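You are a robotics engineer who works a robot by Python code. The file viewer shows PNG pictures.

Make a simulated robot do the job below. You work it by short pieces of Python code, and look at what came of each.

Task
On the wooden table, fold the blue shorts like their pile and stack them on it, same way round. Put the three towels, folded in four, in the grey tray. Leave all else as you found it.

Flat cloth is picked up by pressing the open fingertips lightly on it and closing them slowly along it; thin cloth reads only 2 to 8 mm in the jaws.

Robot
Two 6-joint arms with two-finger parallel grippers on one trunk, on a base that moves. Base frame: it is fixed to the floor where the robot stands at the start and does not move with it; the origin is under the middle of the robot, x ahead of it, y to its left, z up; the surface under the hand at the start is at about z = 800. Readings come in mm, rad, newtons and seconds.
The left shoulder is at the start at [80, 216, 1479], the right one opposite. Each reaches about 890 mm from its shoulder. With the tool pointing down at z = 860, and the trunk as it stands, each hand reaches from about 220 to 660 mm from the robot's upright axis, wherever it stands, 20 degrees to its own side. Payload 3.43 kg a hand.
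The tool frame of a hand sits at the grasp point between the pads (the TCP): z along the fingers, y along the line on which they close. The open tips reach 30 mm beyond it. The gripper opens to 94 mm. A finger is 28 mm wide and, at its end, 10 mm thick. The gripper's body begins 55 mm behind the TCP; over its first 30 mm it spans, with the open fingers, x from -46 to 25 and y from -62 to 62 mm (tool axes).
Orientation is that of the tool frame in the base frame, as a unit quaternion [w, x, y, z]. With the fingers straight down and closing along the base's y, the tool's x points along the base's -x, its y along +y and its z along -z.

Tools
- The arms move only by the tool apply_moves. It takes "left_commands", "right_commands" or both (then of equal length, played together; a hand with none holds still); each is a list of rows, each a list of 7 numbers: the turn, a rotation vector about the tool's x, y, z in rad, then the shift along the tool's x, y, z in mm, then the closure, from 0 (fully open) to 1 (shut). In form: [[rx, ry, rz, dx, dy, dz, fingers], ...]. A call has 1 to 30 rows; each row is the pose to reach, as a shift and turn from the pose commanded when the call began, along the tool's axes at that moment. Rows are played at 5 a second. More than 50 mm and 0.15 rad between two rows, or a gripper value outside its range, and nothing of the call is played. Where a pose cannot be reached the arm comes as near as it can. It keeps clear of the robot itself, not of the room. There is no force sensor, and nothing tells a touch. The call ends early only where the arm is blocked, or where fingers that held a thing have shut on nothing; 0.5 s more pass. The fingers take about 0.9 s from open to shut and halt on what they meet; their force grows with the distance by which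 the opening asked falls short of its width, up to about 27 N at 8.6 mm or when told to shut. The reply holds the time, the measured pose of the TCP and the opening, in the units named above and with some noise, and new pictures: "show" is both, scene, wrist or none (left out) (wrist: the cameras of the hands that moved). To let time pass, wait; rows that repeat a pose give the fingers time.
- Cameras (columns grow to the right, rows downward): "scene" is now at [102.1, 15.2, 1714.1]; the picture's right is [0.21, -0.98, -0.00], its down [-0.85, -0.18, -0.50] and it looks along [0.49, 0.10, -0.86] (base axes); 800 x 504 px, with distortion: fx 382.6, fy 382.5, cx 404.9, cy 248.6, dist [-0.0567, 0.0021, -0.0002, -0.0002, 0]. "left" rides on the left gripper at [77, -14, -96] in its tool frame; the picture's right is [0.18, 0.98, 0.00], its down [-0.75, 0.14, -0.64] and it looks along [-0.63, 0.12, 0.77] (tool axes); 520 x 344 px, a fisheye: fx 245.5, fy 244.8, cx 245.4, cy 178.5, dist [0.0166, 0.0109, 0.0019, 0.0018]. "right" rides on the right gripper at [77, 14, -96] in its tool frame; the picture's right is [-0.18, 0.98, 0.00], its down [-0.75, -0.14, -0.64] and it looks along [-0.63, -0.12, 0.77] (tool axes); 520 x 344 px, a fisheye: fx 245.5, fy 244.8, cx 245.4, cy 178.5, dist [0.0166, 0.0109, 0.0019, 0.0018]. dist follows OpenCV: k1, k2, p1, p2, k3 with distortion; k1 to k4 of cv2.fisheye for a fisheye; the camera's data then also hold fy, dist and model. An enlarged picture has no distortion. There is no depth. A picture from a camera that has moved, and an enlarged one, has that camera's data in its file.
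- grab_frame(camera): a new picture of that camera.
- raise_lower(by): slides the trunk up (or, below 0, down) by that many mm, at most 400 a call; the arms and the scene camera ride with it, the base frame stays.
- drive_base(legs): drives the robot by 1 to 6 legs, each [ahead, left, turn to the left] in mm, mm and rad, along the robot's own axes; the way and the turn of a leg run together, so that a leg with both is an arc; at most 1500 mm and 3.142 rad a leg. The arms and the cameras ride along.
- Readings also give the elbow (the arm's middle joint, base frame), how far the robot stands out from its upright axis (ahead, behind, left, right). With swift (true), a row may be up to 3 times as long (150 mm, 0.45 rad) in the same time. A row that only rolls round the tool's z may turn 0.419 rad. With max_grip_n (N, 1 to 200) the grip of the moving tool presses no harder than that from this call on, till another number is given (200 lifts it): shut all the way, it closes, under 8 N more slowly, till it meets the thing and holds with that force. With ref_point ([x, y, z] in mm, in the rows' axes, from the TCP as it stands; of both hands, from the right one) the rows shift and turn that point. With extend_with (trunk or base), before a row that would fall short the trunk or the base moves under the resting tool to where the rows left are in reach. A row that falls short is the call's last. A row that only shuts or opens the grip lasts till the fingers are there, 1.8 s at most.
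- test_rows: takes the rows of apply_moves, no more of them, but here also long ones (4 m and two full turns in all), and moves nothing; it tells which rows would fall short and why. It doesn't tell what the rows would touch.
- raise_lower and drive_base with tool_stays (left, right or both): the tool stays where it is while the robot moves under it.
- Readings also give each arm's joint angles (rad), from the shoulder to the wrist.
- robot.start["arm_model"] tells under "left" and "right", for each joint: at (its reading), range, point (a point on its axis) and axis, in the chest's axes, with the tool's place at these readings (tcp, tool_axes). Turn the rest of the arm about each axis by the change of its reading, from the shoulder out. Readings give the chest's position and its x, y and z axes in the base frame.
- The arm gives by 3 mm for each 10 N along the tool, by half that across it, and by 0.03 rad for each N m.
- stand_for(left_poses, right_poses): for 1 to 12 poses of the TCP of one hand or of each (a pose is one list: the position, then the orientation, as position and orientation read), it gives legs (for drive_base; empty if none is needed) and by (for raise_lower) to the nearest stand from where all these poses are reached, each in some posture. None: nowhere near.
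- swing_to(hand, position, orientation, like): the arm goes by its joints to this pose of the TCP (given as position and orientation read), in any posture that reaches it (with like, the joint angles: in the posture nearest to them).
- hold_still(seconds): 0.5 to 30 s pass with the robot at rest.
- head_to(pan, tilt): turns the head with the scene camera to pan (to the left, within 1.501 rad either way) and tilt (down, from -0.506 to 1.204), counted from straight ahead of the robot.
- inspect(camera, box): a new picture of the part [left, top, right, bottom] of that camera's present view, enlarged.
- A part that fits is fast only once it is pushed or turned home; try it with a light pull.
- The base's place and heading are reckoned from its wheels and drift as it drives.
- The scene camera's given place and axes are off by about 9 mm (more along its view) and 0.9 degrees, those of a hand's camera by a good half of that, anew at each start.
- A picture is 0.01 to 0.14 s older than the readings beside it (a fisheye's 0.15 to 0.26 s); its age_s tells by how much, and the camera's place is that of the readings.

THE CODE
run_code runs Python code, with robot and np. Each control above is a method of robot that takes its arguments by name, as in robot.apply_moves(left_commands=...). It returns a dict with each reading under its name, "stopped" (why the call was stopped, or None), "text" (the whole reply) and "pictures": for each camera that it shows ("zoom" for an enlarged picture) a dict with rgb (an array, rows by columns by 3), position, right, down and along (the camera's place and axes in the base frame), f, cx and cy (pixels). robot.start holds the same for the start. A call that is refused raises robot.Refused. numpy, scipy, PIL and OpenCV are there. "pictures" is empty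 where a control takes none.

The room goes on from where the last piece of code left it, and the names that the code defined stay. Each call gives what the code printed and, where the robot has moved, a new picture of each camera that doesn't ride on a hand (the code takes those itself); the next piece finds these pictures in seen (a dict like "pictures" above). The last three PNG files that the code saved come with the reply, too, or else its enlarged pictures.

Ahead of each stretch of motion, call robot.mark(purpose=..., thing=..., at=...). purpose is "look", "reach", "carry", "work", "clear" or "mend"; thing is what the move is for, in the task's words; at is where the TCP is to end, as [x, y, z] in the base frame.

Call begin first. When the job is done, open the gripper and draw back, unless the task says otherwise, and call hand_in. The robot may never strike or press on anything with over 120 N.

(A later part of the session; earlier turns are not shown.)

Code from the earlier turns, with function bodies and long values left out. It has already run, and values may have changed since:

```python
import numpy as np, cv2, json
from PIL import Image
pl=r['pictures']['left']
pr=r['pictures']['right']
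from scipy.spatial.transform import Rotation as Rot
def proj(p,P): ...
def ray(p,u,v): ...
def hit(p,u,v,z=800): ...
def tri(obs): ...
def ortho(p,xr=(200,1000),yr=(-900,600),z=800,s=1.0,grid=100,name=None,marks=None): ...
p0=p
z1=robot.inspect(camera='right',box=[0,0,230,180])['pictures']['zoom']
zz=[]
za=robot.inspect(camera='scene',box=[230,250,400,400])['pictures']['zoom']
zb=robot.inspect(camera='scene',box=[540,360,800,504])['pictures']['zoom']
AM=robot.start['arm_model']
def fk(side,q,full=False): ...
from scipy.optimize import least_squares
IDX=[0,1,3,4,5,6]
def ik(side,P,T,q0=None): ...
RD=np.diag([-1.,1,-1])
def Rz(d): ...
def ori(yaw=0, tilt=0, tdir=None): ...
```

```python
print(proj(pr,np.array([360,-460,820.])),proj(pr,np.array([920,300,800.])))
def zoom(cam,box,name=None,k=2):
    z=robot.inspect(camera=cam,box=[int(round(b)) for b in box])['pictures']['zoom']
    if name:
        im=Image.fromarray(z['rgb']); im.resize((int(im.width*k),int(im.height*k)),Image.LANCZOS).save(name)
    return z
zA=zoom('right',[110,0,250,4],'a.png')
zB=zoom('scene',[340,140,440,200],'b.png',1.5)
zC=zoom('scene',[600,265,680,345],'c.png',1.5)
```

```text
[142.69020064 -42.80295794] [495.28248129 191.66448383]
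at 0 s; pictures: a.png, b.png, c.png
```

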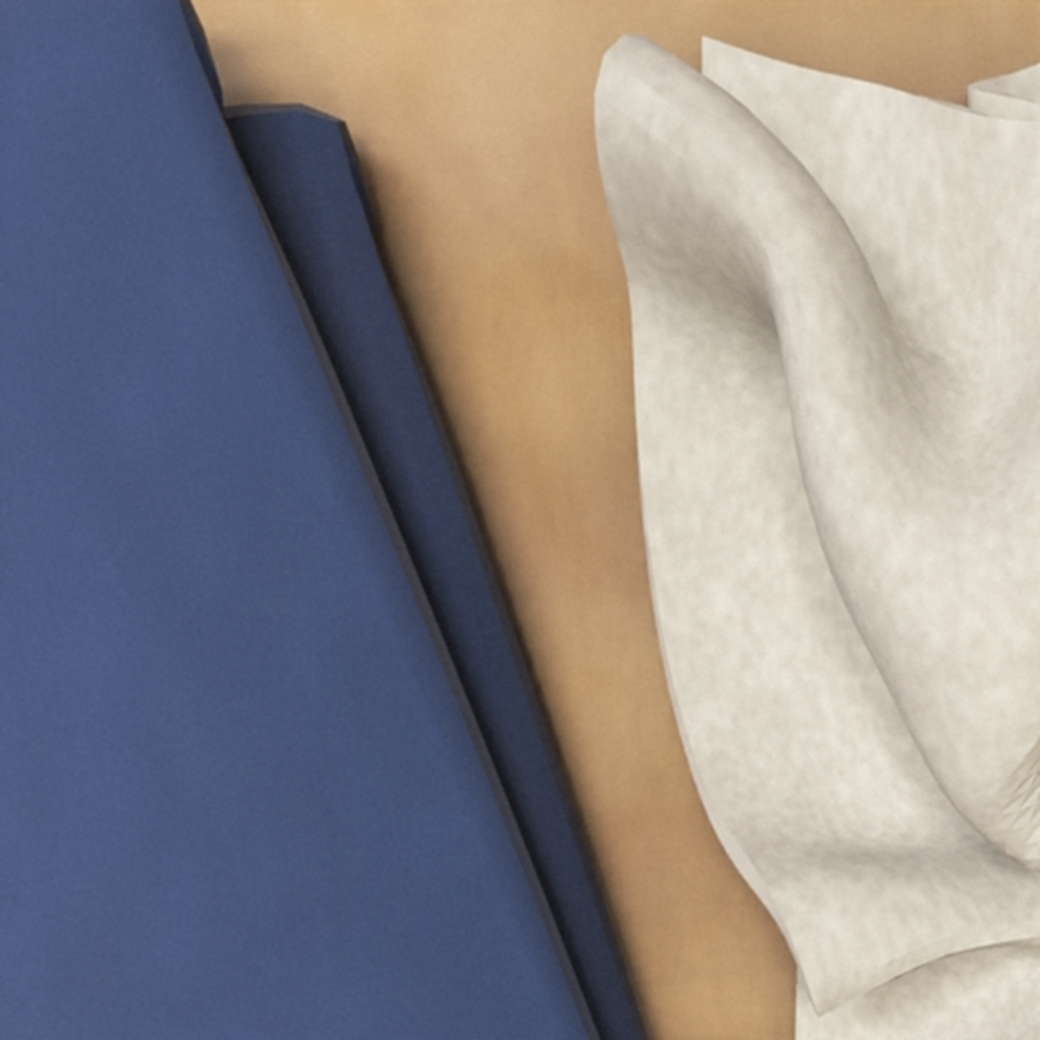

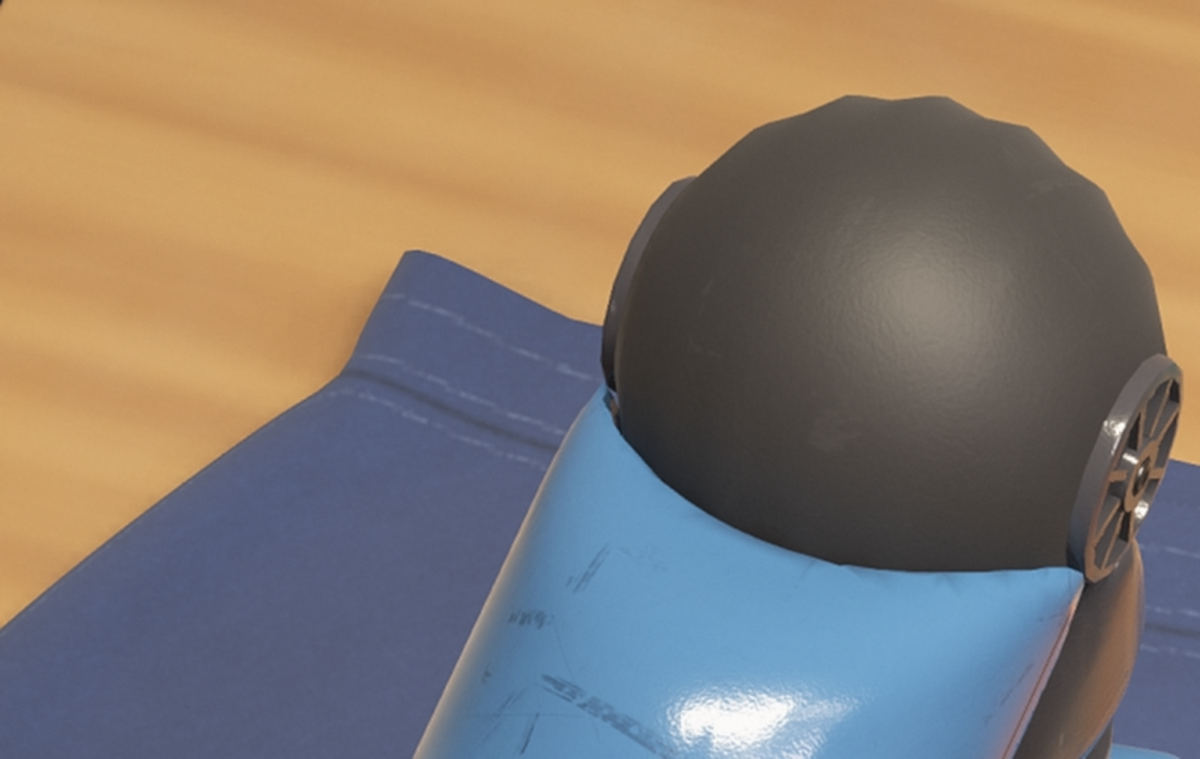

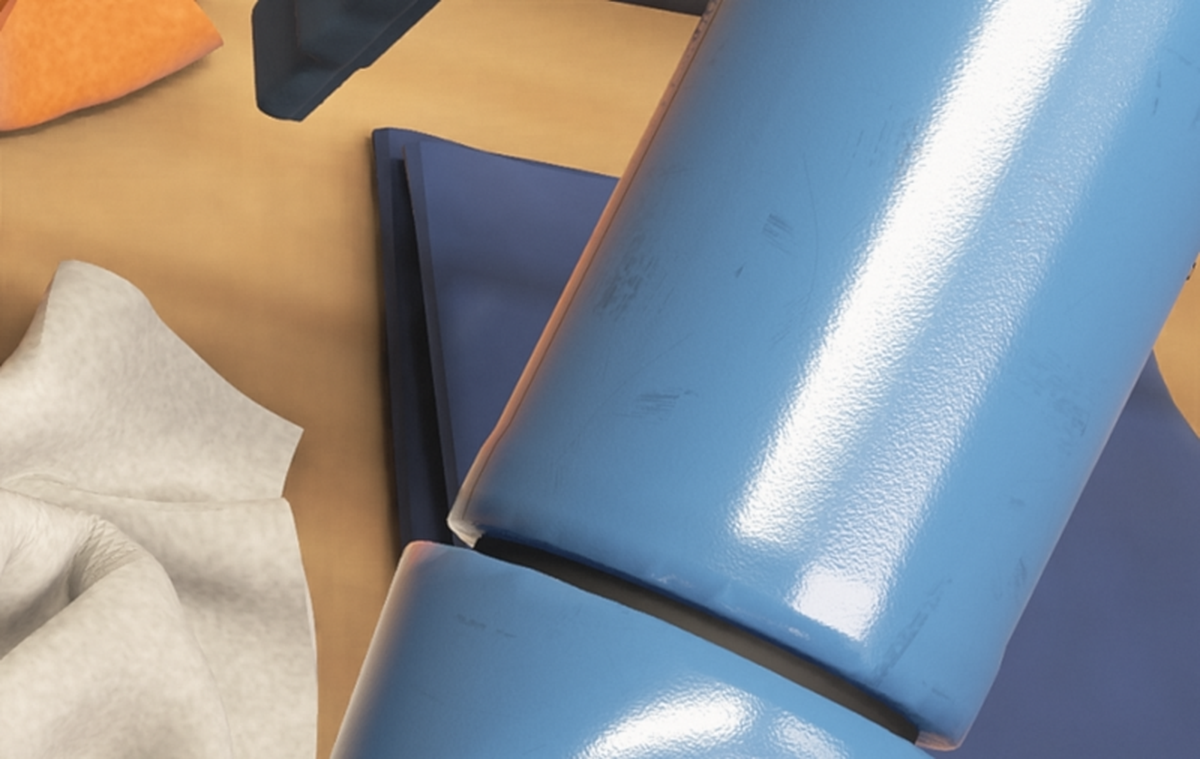

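```python
def q2R(q): return Rot.from_quat([q[1],q[2],q[3],q[0]]).as_matrix()
def R2q(R): x=Rot.from_matrix(R).as_quat(); return [float(x[3]),float(x[0]),float(x[1]),float(x[2])]
S=dict(robot.start)
CMD={s:[np.array(S[s+'_position'],float),q2R(S[s+'_orientation']),0.0] for s in ('left','right')}
def row(side,P,R,g):
    P0,R0,_=CMD[side]
    return [float(v) for v in np.r_[Rot.from_matrix(R0.T@R).as_rotvec(),R0.T@(np.asarray(P,float)-P0),g]]
r=robot.test_rows(left_commands=[row('left',[400,100,900],RD,0),row('left',[200,0,850],RD,0),row('left',[100,0,850],RD,0),row('left',[0,0,850],RD,0)])
print(r.keys()); print(r['text'])
```

```text
dict_keys(['stopped', 'text', 'left hand would fall short', 'pictures'])
left hand would fall short: row 3, 4 (row 3: the arm would meet the robot's body; short by 99.0 mm and 0.0 rad; no clear posture reaches the last pose from here; it does with the base -200.0 mm ahead and 0.0 to the left; with extend_with the robot looks for a place from which the rows are in reach)
at 0 s; pictures: scene
```

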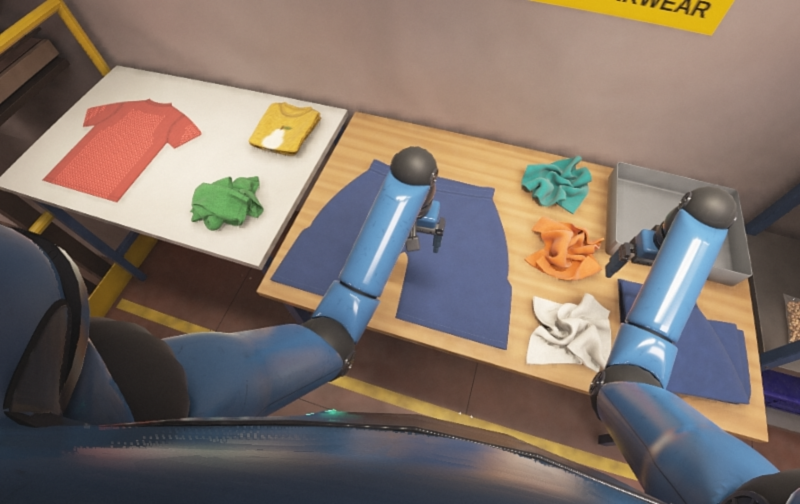

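```python
import re
def probe(side,pts,R=RD):
    rows=[row(side,p_,R,0) for p_ in pts]
    r=robot.test_rows(**{side+'_commands':rows})
    t=r['text']
    m=re.search(r'row (\d+): ([^;]*);',t)
    return (pts[int(m.group(1))-1],m.group(2)) if m else None
for z in (700,800,900,1000):
    for y in (0,100,200):
        pts=[[400,100,900],[350,y,z]]+[[x,y,z] for x in range(280,-100,-20)]
        print(z,y,probe('left',pts))
```

```text
700 0 ([180, 0, 700], "the arm would meet the robot's body")
700 100 ([180, 100, 700], "the arm would meet the robot's body")
700 200 ([60, 200, 700], 'joint 1 at its end (1 is at the shoulder)')
800 0 ([180, 0, 800], "the arm would meet the robot's body")
800 100 ([180, 100, 800], "the arm would meet the robot's body")
800 200 ([60, 200, 800], 'joint 1 at its end (1 is at the shoulder)')
900 0 ([180, 0, 900], "the arm would meet the robot's body")
900 100 ([180, 100, 900], "the arm would meet the robot's body")
900 200 ([60, 200, 900], 'joint 1 at its end (1 is at the shoulder)')
1000 0 ([180, 0, 1000], "the arm would meet the robot's body")
1000 100 ([180, 100, 1000], "the arm would meet the robot's body")
1000 200 ([60, 200, 1000], 'joint 1, 3 at its end (1 is at the shoulder)')
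at 0 s; pictures: scene
```

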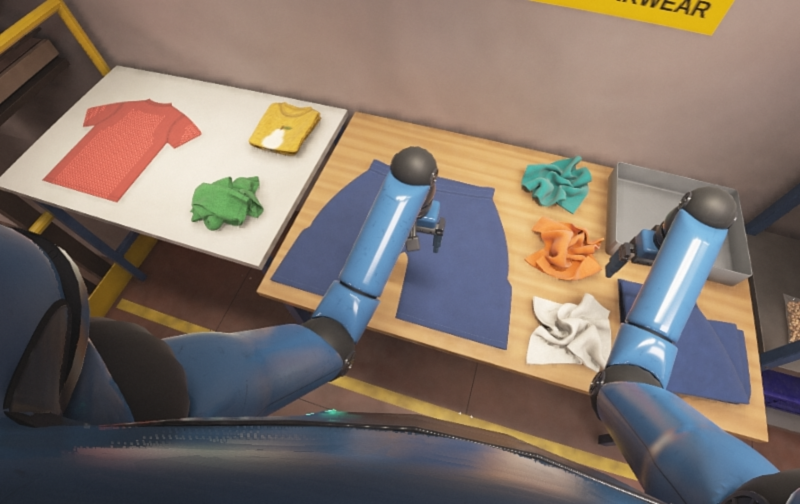

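```python
def probe2(side,poses):
    rows=[row(side,p_,R_,0) for p_,R_ in poses]
    t=robot.test_rows(**{side+'_commands':rows})['text']
    m=re.search(r'row (\d+): ([^;]*); short by ([\d.]+)',t)
    return (poses[int(m.group(1))-1][0],m.group(2),m.group(3)) if m else None
for z in (680,800,950):
    for yaw in (0,-90,-170):
      for y in (0,):
        R_=ori(yaw)
        poses=[([400,100,900],ori(yaw/2)),([350,y,z],R_)]+[([x,y,z],R_) for x in range(220,-50,-10)]
        print(z,yaw,y,probe2('left',poses))
for z in (800,):
    for x in (100,60):
        R_=ori(-170)
        poses=[([400,300,900],ori(-85)),([x+60,300,z],R_)]
        poses=[([400,100,900],ori(-85)),([250,0,z],R_)]+[([x,y,z],R_) for y in range(-100,-101,-10)]
        print(z,x,probe2('left',poses))
```

```text
680 0 0 ([350, 0, 680], 'the arm is stretched', '4.0')
680 -90 0 ([350, 0, 680], 'the arm is stretched', '3.0')
680 -170 0 ([350, 0, 680], 'the arm is stretched', '4.0')
800 0 0 ([190, 0, 800], "the arm would meet the robot's body", '9.0')
800 -90 0 ([190, 0, 800], "the arm would meet the robot's body", '4.0')
800 -170 0 ([190, 0, 800], "the arm would meet the robot's body", '4.0')
950 0 0 ([190, 0, 950], "the arm would meet the robot's body", '9.0')
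950 -90 0 ([190, 0, 950], "the arm would meet the robot's body", '4.0')
950 -170 0 ([190, 0, 950], "the arm would meet the robot's body", '4.0')
800 100 ([100, -100, 800], "the arm would meet the robot's body", '130.0')
800 60 ([60, -100, 800], "the arm would meet the robot's body", '165.0')
at 0 s; pictures: scene
```

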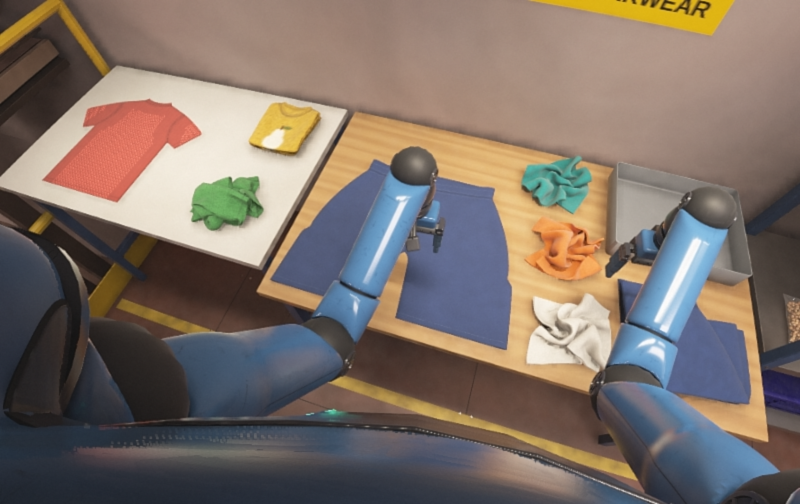

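```python
print(tri([(zz[0],135,72),(zz[1],285,62)]))
za=zoom('left',[140,0,380,4],'a.png'); zb=zoom('right',[200,0,500,4],'b.png')
zc=zoom('scene',[200,360,600,504],'c.png',1.5)
```

```text
(array([ 168.69623196, -174.35848512,  322.0567014 ]), [np.float64(6.928956687261661), np.float64(6.927163856640876)])
at 0 s; pictures: a.png, b.png, c.png
```

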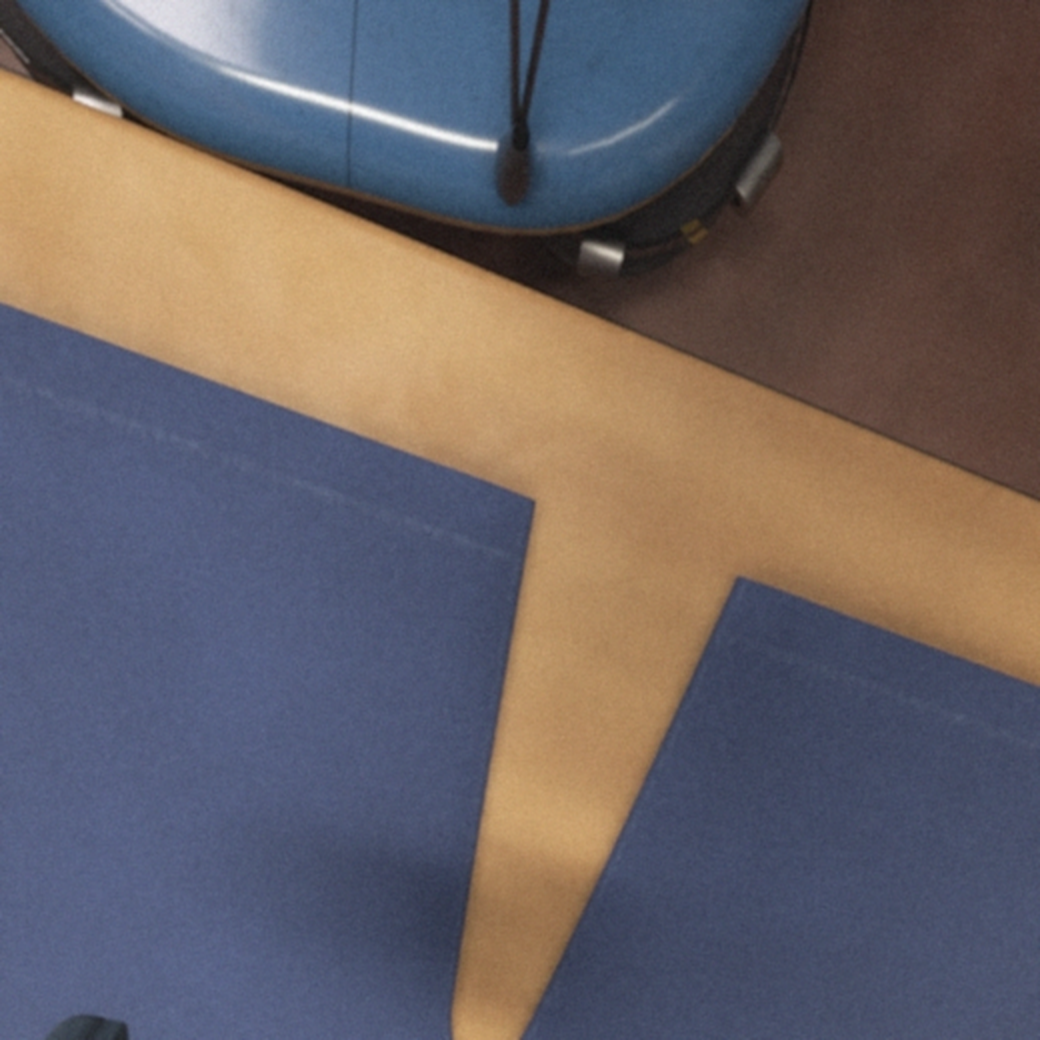

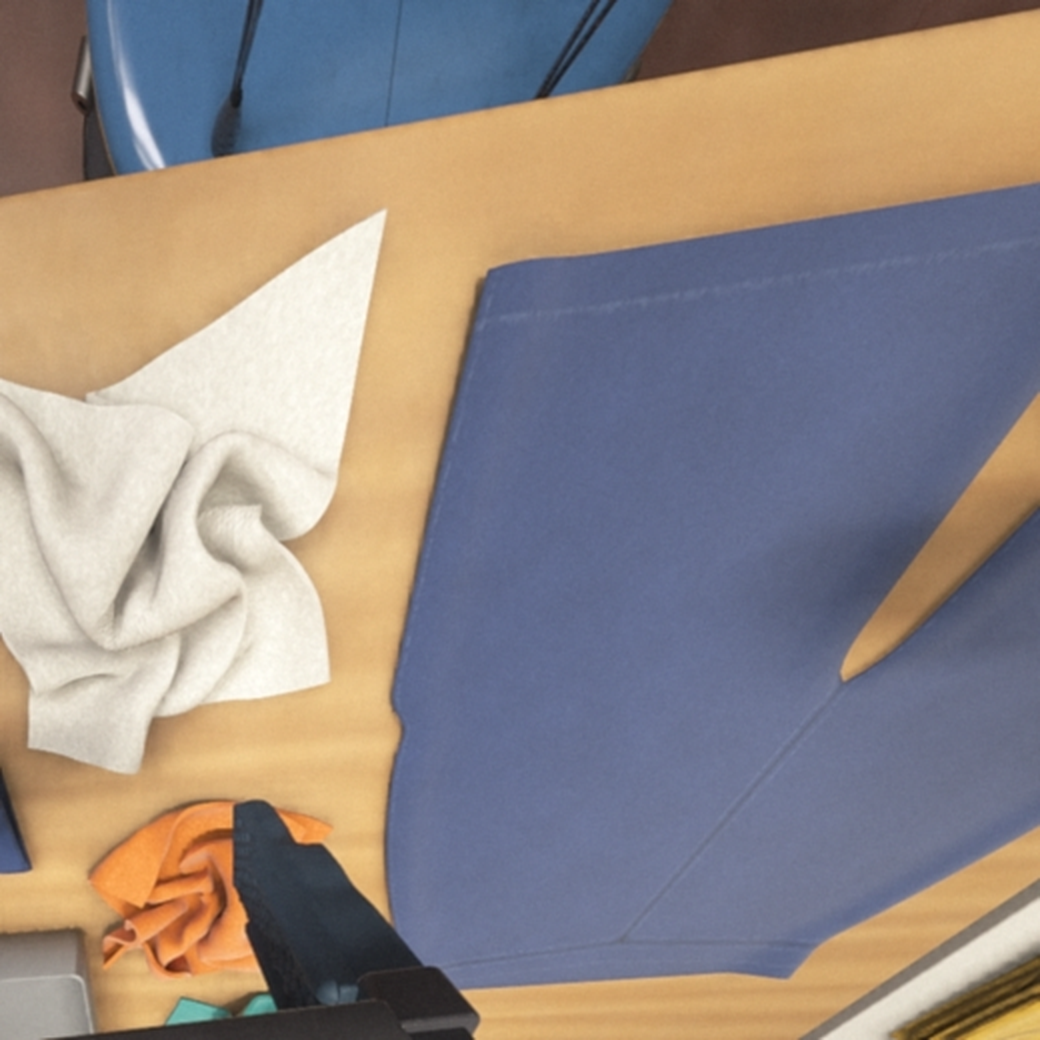

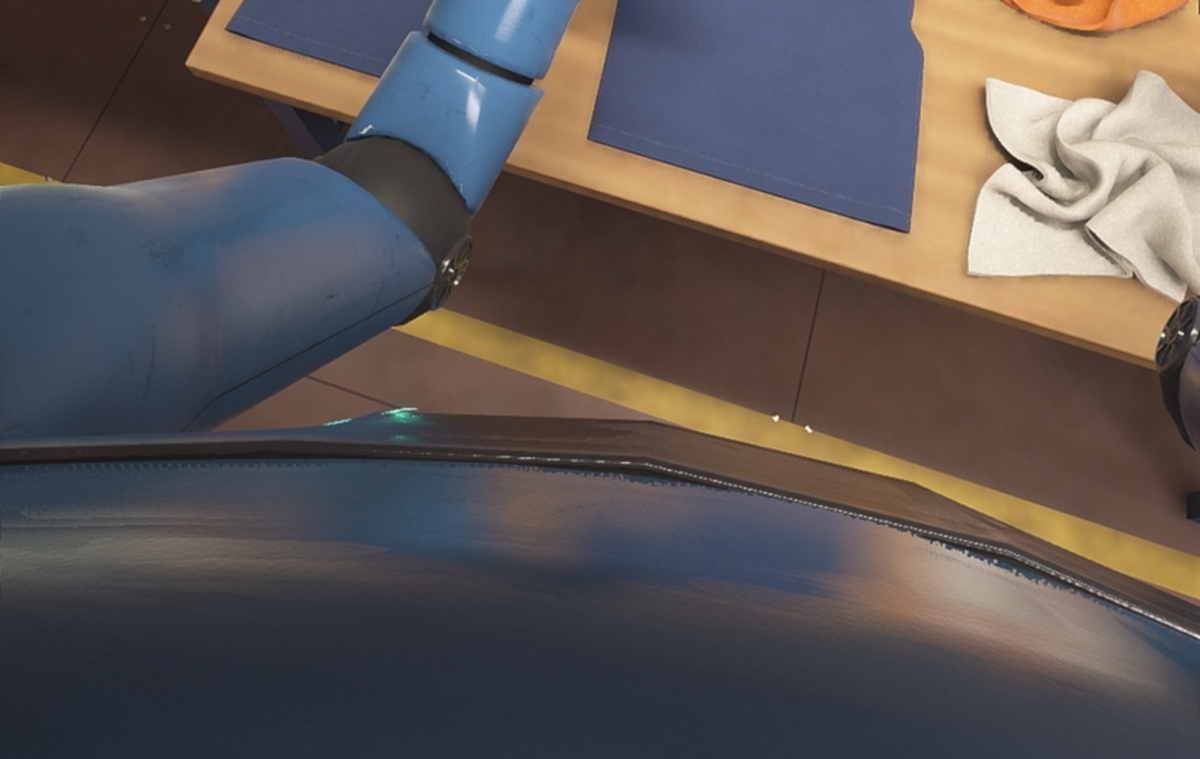

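```python
def toolpts(side,pts,st=None):
    st=S if st is None else st
    P=np.array(st[side+'_position']); R=q2R(st[side+'_orientation'])
    return np.asarray(pts,float)@R.T+P
FT=[[x,y,z] for y in (47,-47,57,-57) for x,z in ((14,30),(-14,30),(0,30),(14,0),(-14,0))]
def draw(p,pts,name,k=2,col=(255,0,0)):
    im=cv2.resize(np.ascontiguousarray(p['rgb']),None,fx=k,fy=k,interpolation=cv2.INTER_CUBIC)
    for u,v in proj(p,np.asarray(pts,float)):
        if abs(u)<5000: cv2.drawMarker(im,(int((u+.5)*k),int((v+.5)*k)),col,cv2.MARKER_CROSS,10,1)
    Image.fromarray(im).save(name)
zl=zoom('left',[100,90,380,230]); zr=zoom('right',[100,90,380,230])
draw(zl,toolpts('left',FT),'a.png'); draw(zr,toolpts('right',FT),'b.png')
zs=zoom('scene',[590,220,670,290]); draw(zs,toolpts('right',FT),'c.png',1.5)
```

```text
at 0 s; pictures: a.png, b.png, c.png
```

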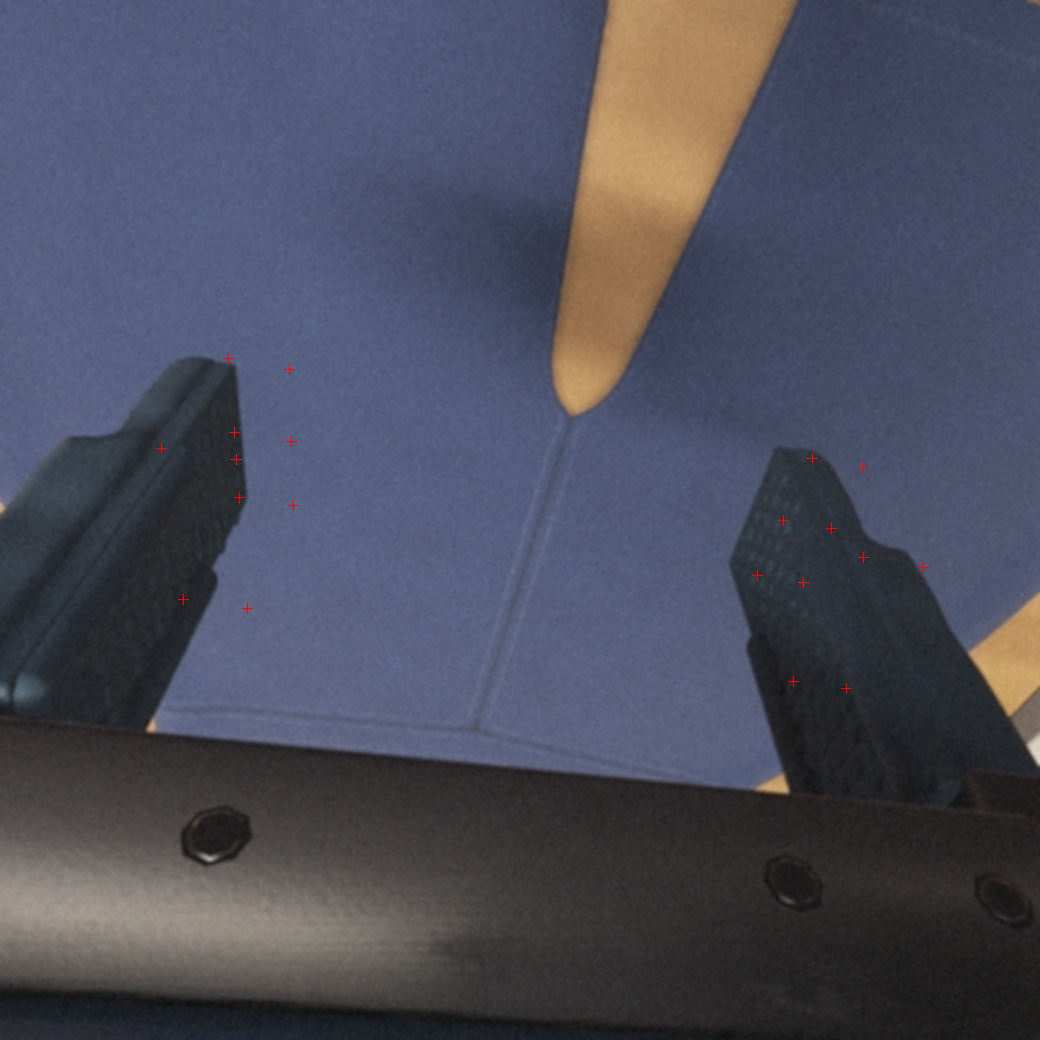

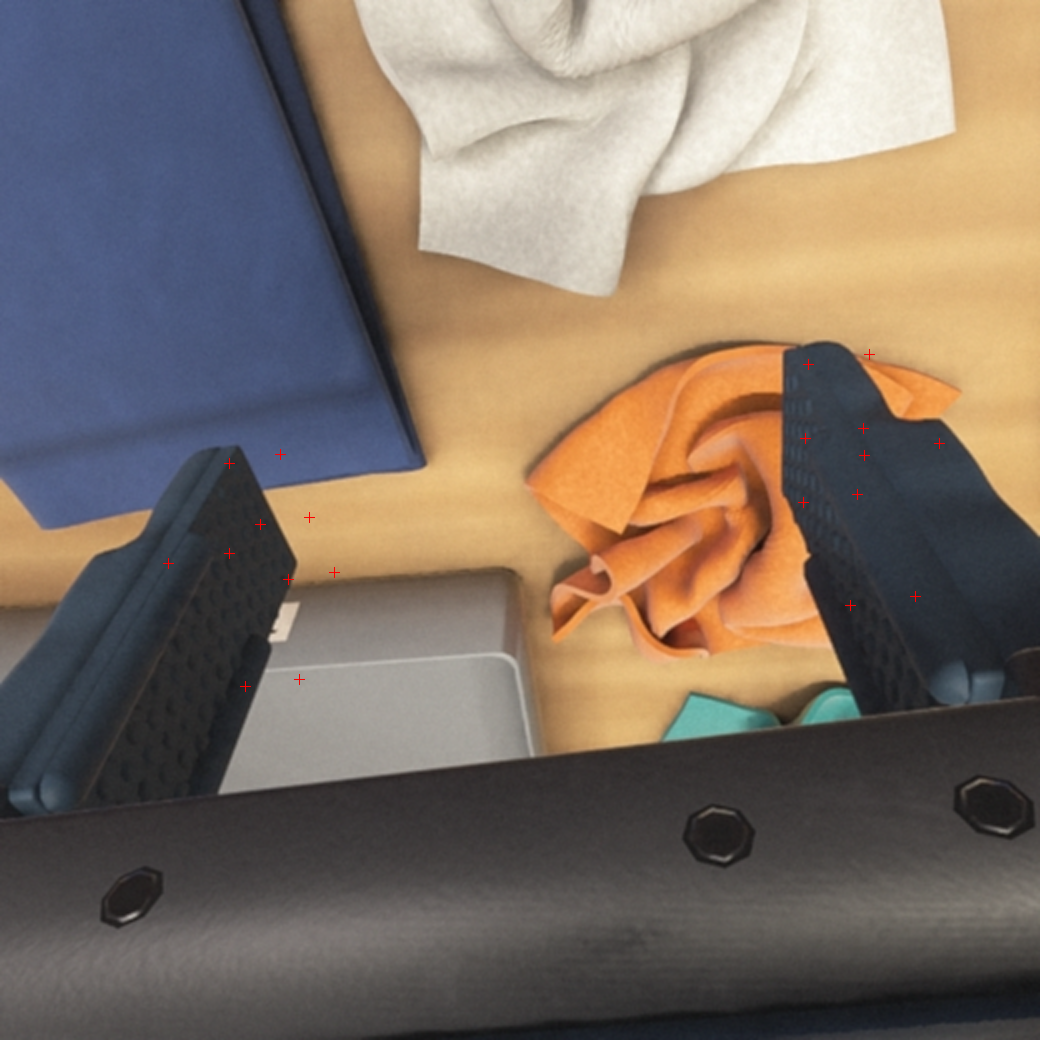

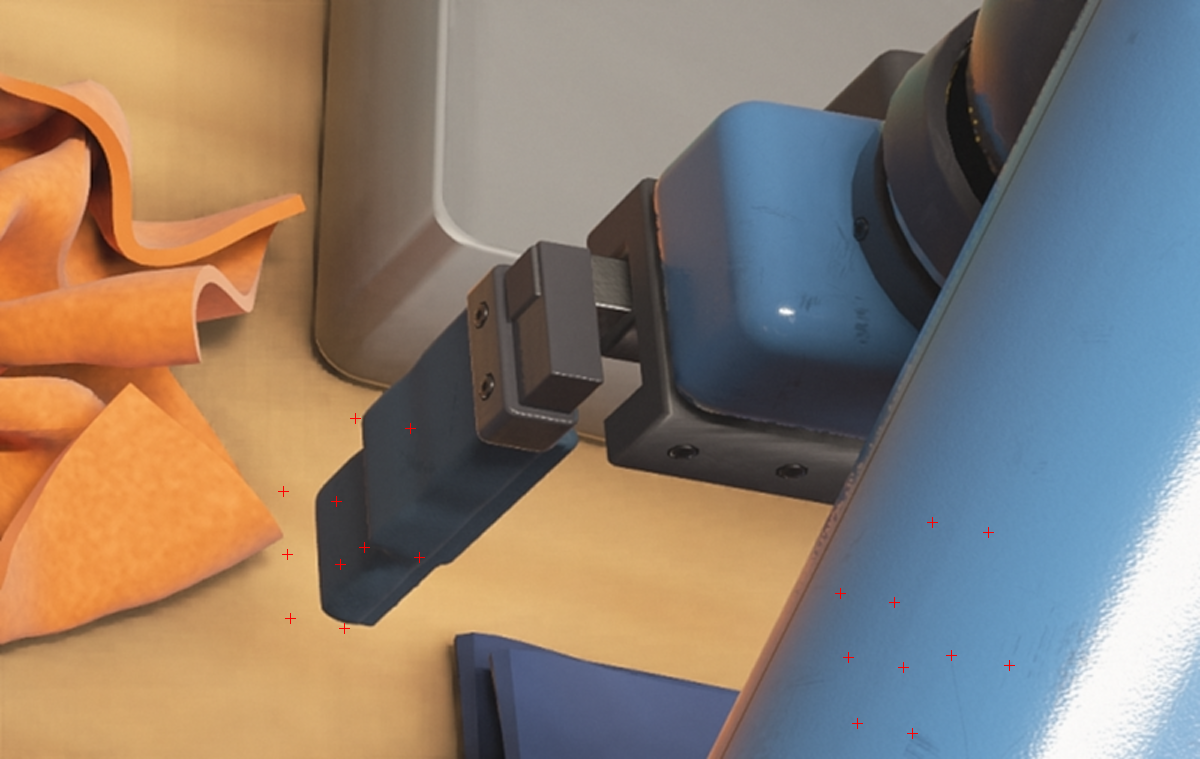

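```python
CAL={c:np.zeros(6) for c in ('scene','left','right')}
def corr(p,c):
    # c: rotation (rad) and shift (mm) in the camera's own axes
    q=dict(p); B=np.stack([p['right'],p['down'],p['along']],1)
    B2=B@Rot.from_rotvec(c[:3]).as_matrix()
    q['position']=p['position']+B@c[3:]; q['right'],q['down'],q['along']=B2.T
    return q
def px(k,u,v): return ((u+.5)/k-.5,(v+.5)/k-.5)
OBS=[] # cam,pic,uv,name or point,sigma
def ob(cam,p,k,u,v,f,sg=1.5): OBS.append((cam,p,np.array(px(k,u,v)),f,sg))
for (u,v),t in (((235,364),[14,-47,30]),((247,497),[-14,-47,30]),((778,447),[14,47,30]),((730,562),[-14,47,30])): ob('left',zl,2,u,v,toolpts('left',[t])[0],3)
for (u,v),t in (((238,447),[14,-47,30]),((297,565),[-14,-47,30]),((784,350),[14,47,30]),((784,497),[-14,47,30])): ob('right',zr,2,u,v,toolpts('right',[t])[0],3)
ob('scene',zs,1.5,375,624,toolpts('right',[[14,47,30]])[0],5)
ob('left',za,2,536,501,'hiR');ob('left',zl,2,573,415,'cr');ob('left',zl,2,478,729,'wj');ob('left',zz[0],1,469,317,'hoL');ob('left',zz[0],1,503,289,'tFL')
ob('left',pl,2,946,139,'tFL',1);ob('left',pl,2,917,171,'hoL',1);ob('left',pl,2,157,185,'nR',2)
ob('right',zb,2,488,270,'hoR');ob('right',zb,2,843,681,'cr');ob('right',zb,2,625,940,'wj',2);ob('right',zb,2,386,209,'w1');ob('right',zb,2,330,681,'w2');ob('right',zb,2,402,722,'nR',2);ob('right',zb,2,791,977,'wL',2)
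ob('right',zr,2,527,484,'o2');ob('right',z1,1,-1,191,'tFR',2)
ob('scene',zc,1.5,186,66,'tFL');ob('scene',zc,1.5,227,29,'hoL');ob('scene',zc,1.5,588,140,'hiR');ob('scene',zc,1.5,910,232,'hoR');ob('scene',zc,1.5,968,275,'w1');ob('scene',zc,1.5,987,78,'w2');ob('scene',zc,1.5,912,28,'nR',3)
ob('scene',zs,1.5,283,538,'o2',4);ob('scene',zB,1.5,410,252,'wL',6);ob('scene',p0,2,1536,881,'tFR',1)
ZP={'hiR':(3,2),'cr':(3,2),'wj':(4,3),'hoL':(4,3),'hoR':(5,3),'tFL':(0,.5),'tFR':(0,.5),'nR':(4,3),'w1':(3,2)}
def BA():
    names=sorted({o[3] for o in OBS if isinstance(o[3],str)})
    X0=[]
    for n in names:
        o=[o for o in OBS if isinstance(o[3],str) and o[3]==n][0]; X0.append(hit(o[1],*o[2],805))
    cams=['scene','left','right']
    sg=np.r_[[.009]*3,[5,5,9],[.005]*3,[3,3,5],[.005]*3,[3,3,5]]
    def f(x):
        res=[x[:18]/sg,[(x[18]-800)/15]]
        X=dict(zip(names,x[19:].reshape(-1,3)))
        for cam,p_,uv,ft,s_ in OBS:
            i=cams.index(cam)
            res.append((proj(corr(p_,x[6*i:6*i+6]),X[ft] if isinstance(ft,str) else ft)-uv)/s_)
        for n,(h,s_) in ZP.items():
            if n in X: res.append([(X[n][2]-x[18]-h)/s_])
        return np.concatenate(res)
    s=least_squares(f,np.r_[np.zeros(18),800,np.ravel(X0)],x_scale=np.r_[sg,np.ones(1+3*len(names))*3],loss='soft_l1')
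    for i,c in enumerate(cams): CAL[c]=s.x[6*i:6*i+6]; print(c,np.round(np.degrees(CAL[c][:3]),2),np.round(CAL[c][3:],1))
    cov=np.linalg.inv(s.jac.T@s.jac)
    print('table',s.x[18],np.sqrt(cov[18,18]),'cost',s.cost)
    print(np.round(s.fun[19:19+2*len(OBS)],1))
    return dict(zip(names,s.x[19:].reshape(-1,3))),s.x[18]
FX,ZT=BA()
for n in FX: print(n,np.round(FX[n],1))
```

```text
scene [-0.01 -0.49 -0.06] [-0.7  1.6 -2.4]
left [ 0.03 -0.04  0.81] [7.  1.3 3.1]
right [-0.17  0.11 -0.05] [5.1 0.4 5.2]
table 798.0925226203491 2.6582619450653384 cost 12.445990542640779
[ 0.6 -0.6  0.5  0.6 -0.1 -0.3 -0.4  0.7  0.2 -0.5  0.4  0.4  0.2  0.
 -0.2 -0.4  1.3 -0.4 -0.1 -0.2 -0.2 -0.   0.  -0.1 -0.7  0.1  0.3  0.4
  0.3 -0.   0.3  0.1 -0.3 -0.6  0.1  0.2  0.3  0.2 -0.   0.2 -0.6 -0.
 -0.  -0.   0.4  1.  -0.   0.2 -0.1 -0.5 -0.3  0.5  0.6  0.2 -0.3  0.7
 -0.1 -0.6 -0.   0.6 -1.1 -0.  -0.  -0.   0.   0.3  0.1 -0.6 -0.   0.1
 -0.7  0.4]
cr [606.5 134.2 800.1]
hiR [416.4 115.6 800.7]
hoL [446.2 463.5 803.8]
hoR [ 391.7 -164.7  804.1]
nR [ 581.3 -151.7  801.1]
o2 [ 656.2 -394.9  814.7]
tFL [407.1 487.1 798.1]
tFR [ 299.7 -772.2  798.1]
w1 [ 367.5 -212.   802.5]
w2 [ 537.6 -216.   820.8]
wL [907.2 298.5 815.6]
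wj [833.7 117.7 802.3]
at 0 s; pictures: none, as the robot has not moved
```

```python
def C(cam,p): return corr(p,CAL[cam])
ortho(C('scene',p0),xr=(300,1150),yr=(-900,550),z=801,grid=50,name='a.png')
print('wR',hit(C('scene',p0),*px(2,989,377),803))
print('far corners',hit(C('scene',p0),*px(2,711,225),798))
def arm_pts(side,q):
    P,T,pts=fk(side,q,True)
    return [pts[1],pts[3],pts[5],P+T[:,2]*30]
def segd(a,b,c,d):
    t=np.linspace(0,1,9)[:,None]
    A=a+(b-a)*t; B=c+(d-c)*t
    return np.min(np.linalg.norm(A[:,None]-B[None],axis=2))
def armdist(ql,qr):
    L=arm_pts('left',ql); R=arm_pts('right',qr)
    return min(segd(L[i],L[i+1],R[j],R[j+1]) for i in range(3) for j in range(3))
def toRobot(st,P,R):
    bx,by,th,H=st
    return Rz(-th)@(np.asarray(P,float)-[bx,by,H]),Rz(-th)@R
# quick wrist-centre test
m=AM['left']; pt=np.array(m['point'])
L1=np.linalg.norm(pt[3]-pt[1]); L2=np.linalg.norm(pt[5]-pt[3]); print(L1,L2,np.linalg.norm(np.array(m['tcp'])-pt[5]))
```

```text
wR [880.53961483 -85.62304147 803.        ]
far corners [1126.73921325  426.66176469  798.        ]
364.35099835186395 319.74558636515997 205.00009756095238
at 0 s; pictures: a.png
```

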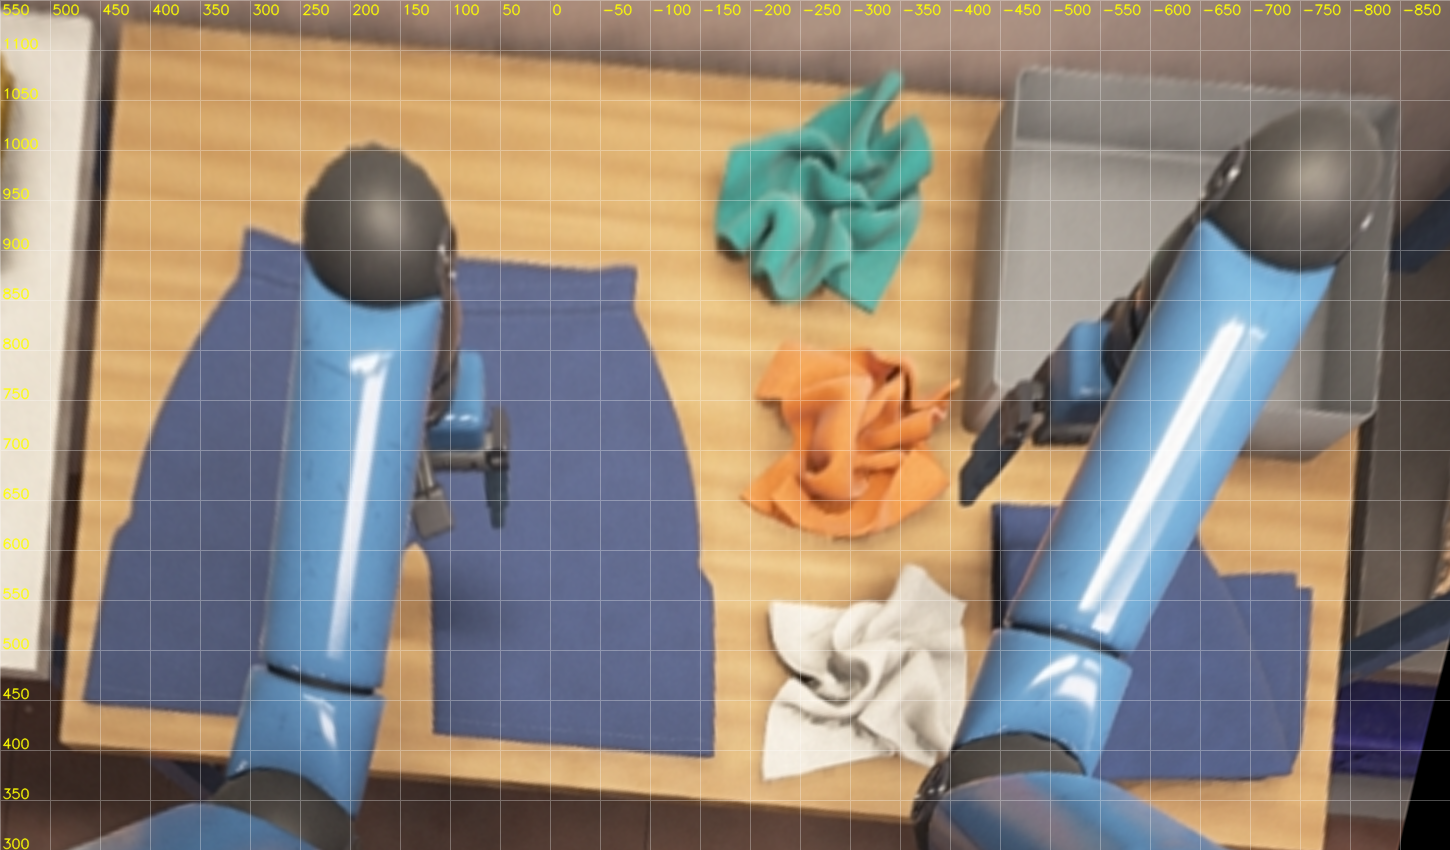

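```python
TH=-4.87
U=Rz(TH)@np.array([1.,0,0]); V=Rz(TH)@np.array([0,1.,0]); Zv=np.array([0,0,1.])
O=np.array([606.5,134.2,798.])
def W(u,v,h=0): return O+u*U+v*V+h*Zv
def uvh(P): d=np.asarray(P)-O; return np.array([d@U,d@V,d[2]])
def aik(side,P,R):
    # chest-frame pose -> margins, points
    sh=np.array([79.6,215.6 if side=='left' else -215.6,0])
    zt=R[:,2]; Wc=P-205*zt; d=Wc-sh
    r=np.hypot(d[0],d[1]); az=np.arctan2(d[1],d[0]); D=np.hypot(r,d[2])
    if D>L1+L2-1 or D<60: return None
    a=np.arctan2(r,-d[2]); b=np.arccos(np.clip((L1*L1+D*D-L2*L2)/(2*L1*D),-1,1))
    up=a-b; e=np.pi-np.arccos(np.clip((L1*L1+L2*L2-D*D)/(2*L1*L2),-1,1))
    h=np.array([np.cos(az),np.sin(az),0])
    E=sh+L1*(np.sin(up)*h-np.cos(up)*Zv)
    fa=up+e+np.radians(6.65); f=np.sin(fa)*h-np.cos(fa)*Zv
    bend=np.arccos(np.clip(f@zt,-1,1))
    return dict(D=D,az=np.degrees(az),j2=up-np.radians(5.85),j4=e+np.radians(12.5),bend=np.degrees(bend),pts=[sh,E,Wc,P+30*zt])
print(aik('left',np.array([516.7,96.3,-440]),RD))
def body_clear(pts):
    # distance of forearm/hand axis from a box-like body
    out=1e9
    for a,b,rad in ((pts[1],pts[2],55),(pts[2],pts[3],55),(pts[0]*.3+pts[1]*.7,pts[1],50)):
        for t in (0,.33,.66,1):
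            p_=a+(b-a)*t
            dx=max(abs(p_[0]+10)-90,0); dy=max(abs(p_[1])-60,0)
            out=min(out,np.hypot(dx,dy)-55-rad)
    return out
def margin(side,P,R):
    k=aik(side,P,R)
    if k is None: return -100,None
    mm=min(676-k['D'],(105-abs(k['az']))*4,(k['j2']+1.15)*200,(2.55-k['j4'])*200,(114-k['bend'])*4,body_clear(k['pts']))
    return mm,k
def pairdist(ka,kb):
    A=ka['pts'];B=kb['pts']
    return min(segd(A[i],A[i+1],B[j],B[j+1]) for i in range(3) for j in range(3))
def tipPose(tip,R): return np.asarray(tip)-30*R[:,2]
def best(side,st,tip,tilts):
    b=(-1e9,None,None)
    for (t,td) in tilts:
        R=ori(TH,t,TH+td); P=tipPose(tip,R)
        mm,k=margin(side,*toRobot(st,P,R))
        sc=min(mm,30)-0.1*abs(t)
        if sc>b[0]: b=(sc,k,(t,td),mm)
    return b
T0=[(0,0),(10,0),(20,0),(30,0),(-15,0),(20,40),(30,30)]
T1=[(0,0),(20,0),(35,0),(20,90),(30,90),(35,45),(45,45),(30,135)]
res=[]
for th in range(20,91,10):
  for dist in (190,220,260):
    for v in range(-500,-49,40):
      for H in (1300,1350,1400,1450):
        b=W(-229-dist,v); st=(b[0],b[1],th+TH,H)
        sc=1e9; info=[]
        for A,B,T in ((W(265,175),W(-165,292),T0),(W(265,-190,10),W(-165,-305,10),T1),(W(265,0,110),W(-165,0,140),T1)):
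            a=best('right',st,A,T); 
            if a[0]<-10: sc=-99;break
            bb=best('left',st,B,T)
            if bb[0]<-10: sc=-99;break
            pd=pairdist(a[1],bb[1])-120
            sc=min(sc,a[0],bb[0],pd); info.append((a[2],round(a[3]),bb[2],round(bb[3]),round(pd)))
        if sc>-10: res.append((round(sc),th,dist,v,H,info))
res.sort(key=lambda r:-r[0])
for r_ in res[:25]: print(r_)
```

```text
{'D': np.float64(510.40562300977837), 'az': np.float64(-15.266209639720076), 'j2': np.float64(0.31806090905999285), 'j4': np.float64(1.6791924178574062), 'bend': np.float64(114.43418625082944), 'pts': [array([ 79.6, 215.6,   0. ]), array([ 222.97759885,  176.46719848, -332.660695  ]), array([ 516.7,   96.3, -235. ]), array([ 516.7,   96.3, -470. ])]}
at 0 s; pictures: none, as the robot has not moved
```

```python
for th in (20,30,40,50,60,70):
  for H in (1330,1380,1430):
    dist=200
    line=[]
    for nm,A,B,T in (('start',W(265,175),W(-165,292),T0),('apex',W(265,0,110),W(-165,0,140),T1),('end',W(265,-190,10),W(-165,-305,10),T1)):
        ok=[]
        for v in range(-800,301,20):
            b=W(-229-dist,v); st=(b[0],b[1],th+TH,H)
            a=best('right',st,A,T)
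            if a[0]<0: continue
            bb=best('left',st,B,T)
            if bb[0]<0: continue
            if pairdist(a[1],bb[1])>125: ok.append(v)
        line.append((nm,min(ok),max(ok)) if ok else (nm,None))
    print(th,H,line)
```

```text
20 1330 [('start', -80, 180), ('apex', -380, -380), ('end', -500, -420)]
20 1380 [('start', -40, 220), ('apex', -340, -160), ('end', -440, -400)]
20 1430 [('start', 40, 220), ('apex', -300, -160), ('end', None)]
30 1330 [('start', -140, 160), ('apex', -440, -220), ('end', -560, -460)]
30 1380 [('start', -100, 200), ('apex', -400, -180), ('end', -500, -460)]
30 1430 [('start', -40, 180), ('apex', -360, -180), ('end', None)]
40 1330 [('start', -200, 100), ('apex', -480, -220), ('end', -620, -500)]
40 1380 [('start', -160, 100), ('apex', -460, -180), ('end', -560, -500)]
40 1430 [('start', -100, 100), ('apex', -420, -180), ('end', -500, -500)]
50 1330 [('start', -240, 80), ('apex', -540, -220), ('end', -660, -520)]
50 1380 [('start', -200, 80), ('apex', -500, -220), ('end', -620, -520)]
50 1430 [('start', -160, 80), ('apex', -480, -240), ('end', -560, -520)]
60 1330 [('start', -300, 40), ('apex', -580, -260), ('end', -700, -540)]
60 1380 [('start', -260, 40), ('apex', -560, -260), ('end', -660, -540)]
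60 1430 [('start', -200, 40), ('apex', -520, -260), ('end', -600, -560)]
70 1330 [('start', -340, 0), ('apex', -620, -300), ('end', -760, -600)]
70 1380 [('start', -300, 0), ('apex', -600, -300), ('end', -700, -600)]
70 1430 [('start', -240, 0), ('apex', -560, -300), ('end', -640, -600)]
at 0 s; pictures: none, as the robot has not moved
```

```python
for y in (-60,0,60,120,170):
    R_=ori(0,-45)
    poses=[([400,100,900],ori(0,-20)),([250,y,800],R_)]+[([x,y,800],R_) for x in range(180,-90,-10)]
    r_=probe2('left',poses)
    print(y,r_, None if r_ is None else 'tip x %.0f'%(r_[0][0]+float(r_[2])-21))
```

```text
-60 ([120, -60, 800], "the arm would meet the robot's body", '6.0') tip x 105
0 ([120, 0, 800], "the arm would meet the robot's body", '6.0') tip x 105
60 ([120, 60, 800], "the arm would meet the robot's body", '6.0') tip x 105
120 ([120, 120, 800], "the arm would meet the robot's body", '5.0') tip x 104
170 ([100, 170, 800], "the arm would meet the robot's body", '6.0') tip x 85
at 0 s; pictures: scene
```

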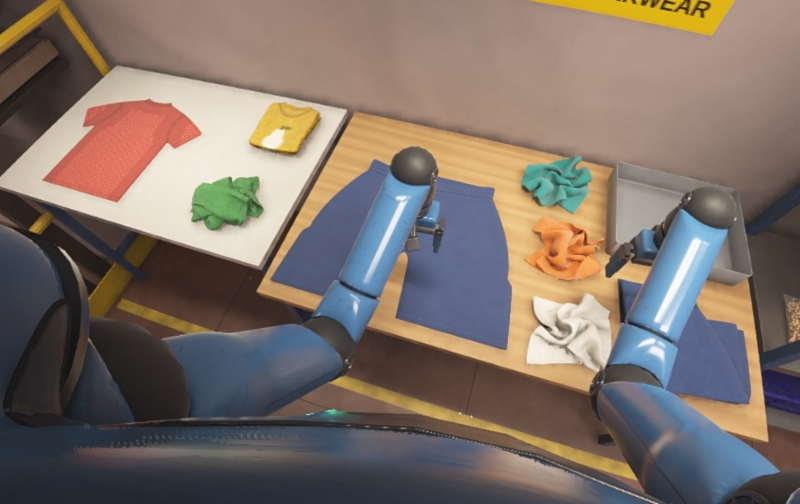

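```python
def body_clear(pts):
    out=1e9
    for a,b,rad in ((pts[1],pts[2],55),(pts[2],pts[3]*.5+pts[2]*.5,55),(pts[0]*.3+pts[1]*.7,pts[1],50)):
        for t in (0,.33,.66,1):
            p_=a+(b-a)*t
            dx=max(abs(p_[0]+10)-100,0); dy=max(abs(p_[1])-60,0)
            out=min(out,np.hypot(dx,dy)-50-rad)
    return out
for th in (25,35,45):
  for H in (1330,1360,1390):
    dist=175
    line=[]
    for nm,A,B,Ta,Tb in (('start',W(262,172),W(-160,285),[(25,0)],[(0,0)]),('s1',W(262,130,60),W(-160,150,130),[(25,0),(30,20)],[(0,0),(20,30),(30,45)]),
                         ('s2',W(262,-150,60),W(-160,-130,130),[(30,30),(35,45)],[(0,0),(20,30),(30,45)]),('end',W(262,-185,12),W(-160,-300,12),[(40,50),(35,45)],[(30,90),(35,110),(20,90)])):
        ok=[]
        for v in range(-800,301,10):
            b=W(-229-dist,v); st=(b[0],b[1],th+TH,H)
            a=best('right',st,A,Ta)
            if a[0]<-5 or a[3]<0: continue
            bb=best('left',st,B,Tb)
            if bb[0]<-5 or bb[3]<0: continue
            if pairdist(a[1],bb[1])>125: ok.append(v)
        line.append((nm,min(ok),max(ok)) if ok else (nm,None))
    print(th,H,line)
```

```text
25 1330 [('start', -100, 170), ('s1', -220, -100), ('s2', -540, -380), ('end', -550, -520)]
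25 1360 [('start', -80, 170), ('s1', -210, -60), ('s2', -520, -340), ('end', -530, -490)]
25 1390 [('start', -50, 170), ('s1', -190, -60), ('s2', -500, -340), ('end', -500, -490)]
35 1330 [('start', -150, 110), ('s1', -270, -100), ('s2', -590, -380), ('end', -610, -560)]
35 1360 [('start', -130, 110), ('s1', -260, -80), ('s2', -570, -360), ('end', -580, -550)]
35 1390 [('start', -110, 110), ('s1', -240, -80), ('s2', -550, -360), ('end', -560, -550)]
45 1330 [('start', -200, 70), ('s1', -320, -100), ('s2', -640, -380), ('end', -660, -600)]
45 1360 [('start', -180, 70), ('s1', -310, -90), ('s2', -620, -370), ('end', -640, -600)]
45 1390 [('start', -160, 70), ('s1', -290, -80), ('s2', -600, -360), ('end', -610, -600)]
at 0 s; pictures: none, as the robot has not moved
```

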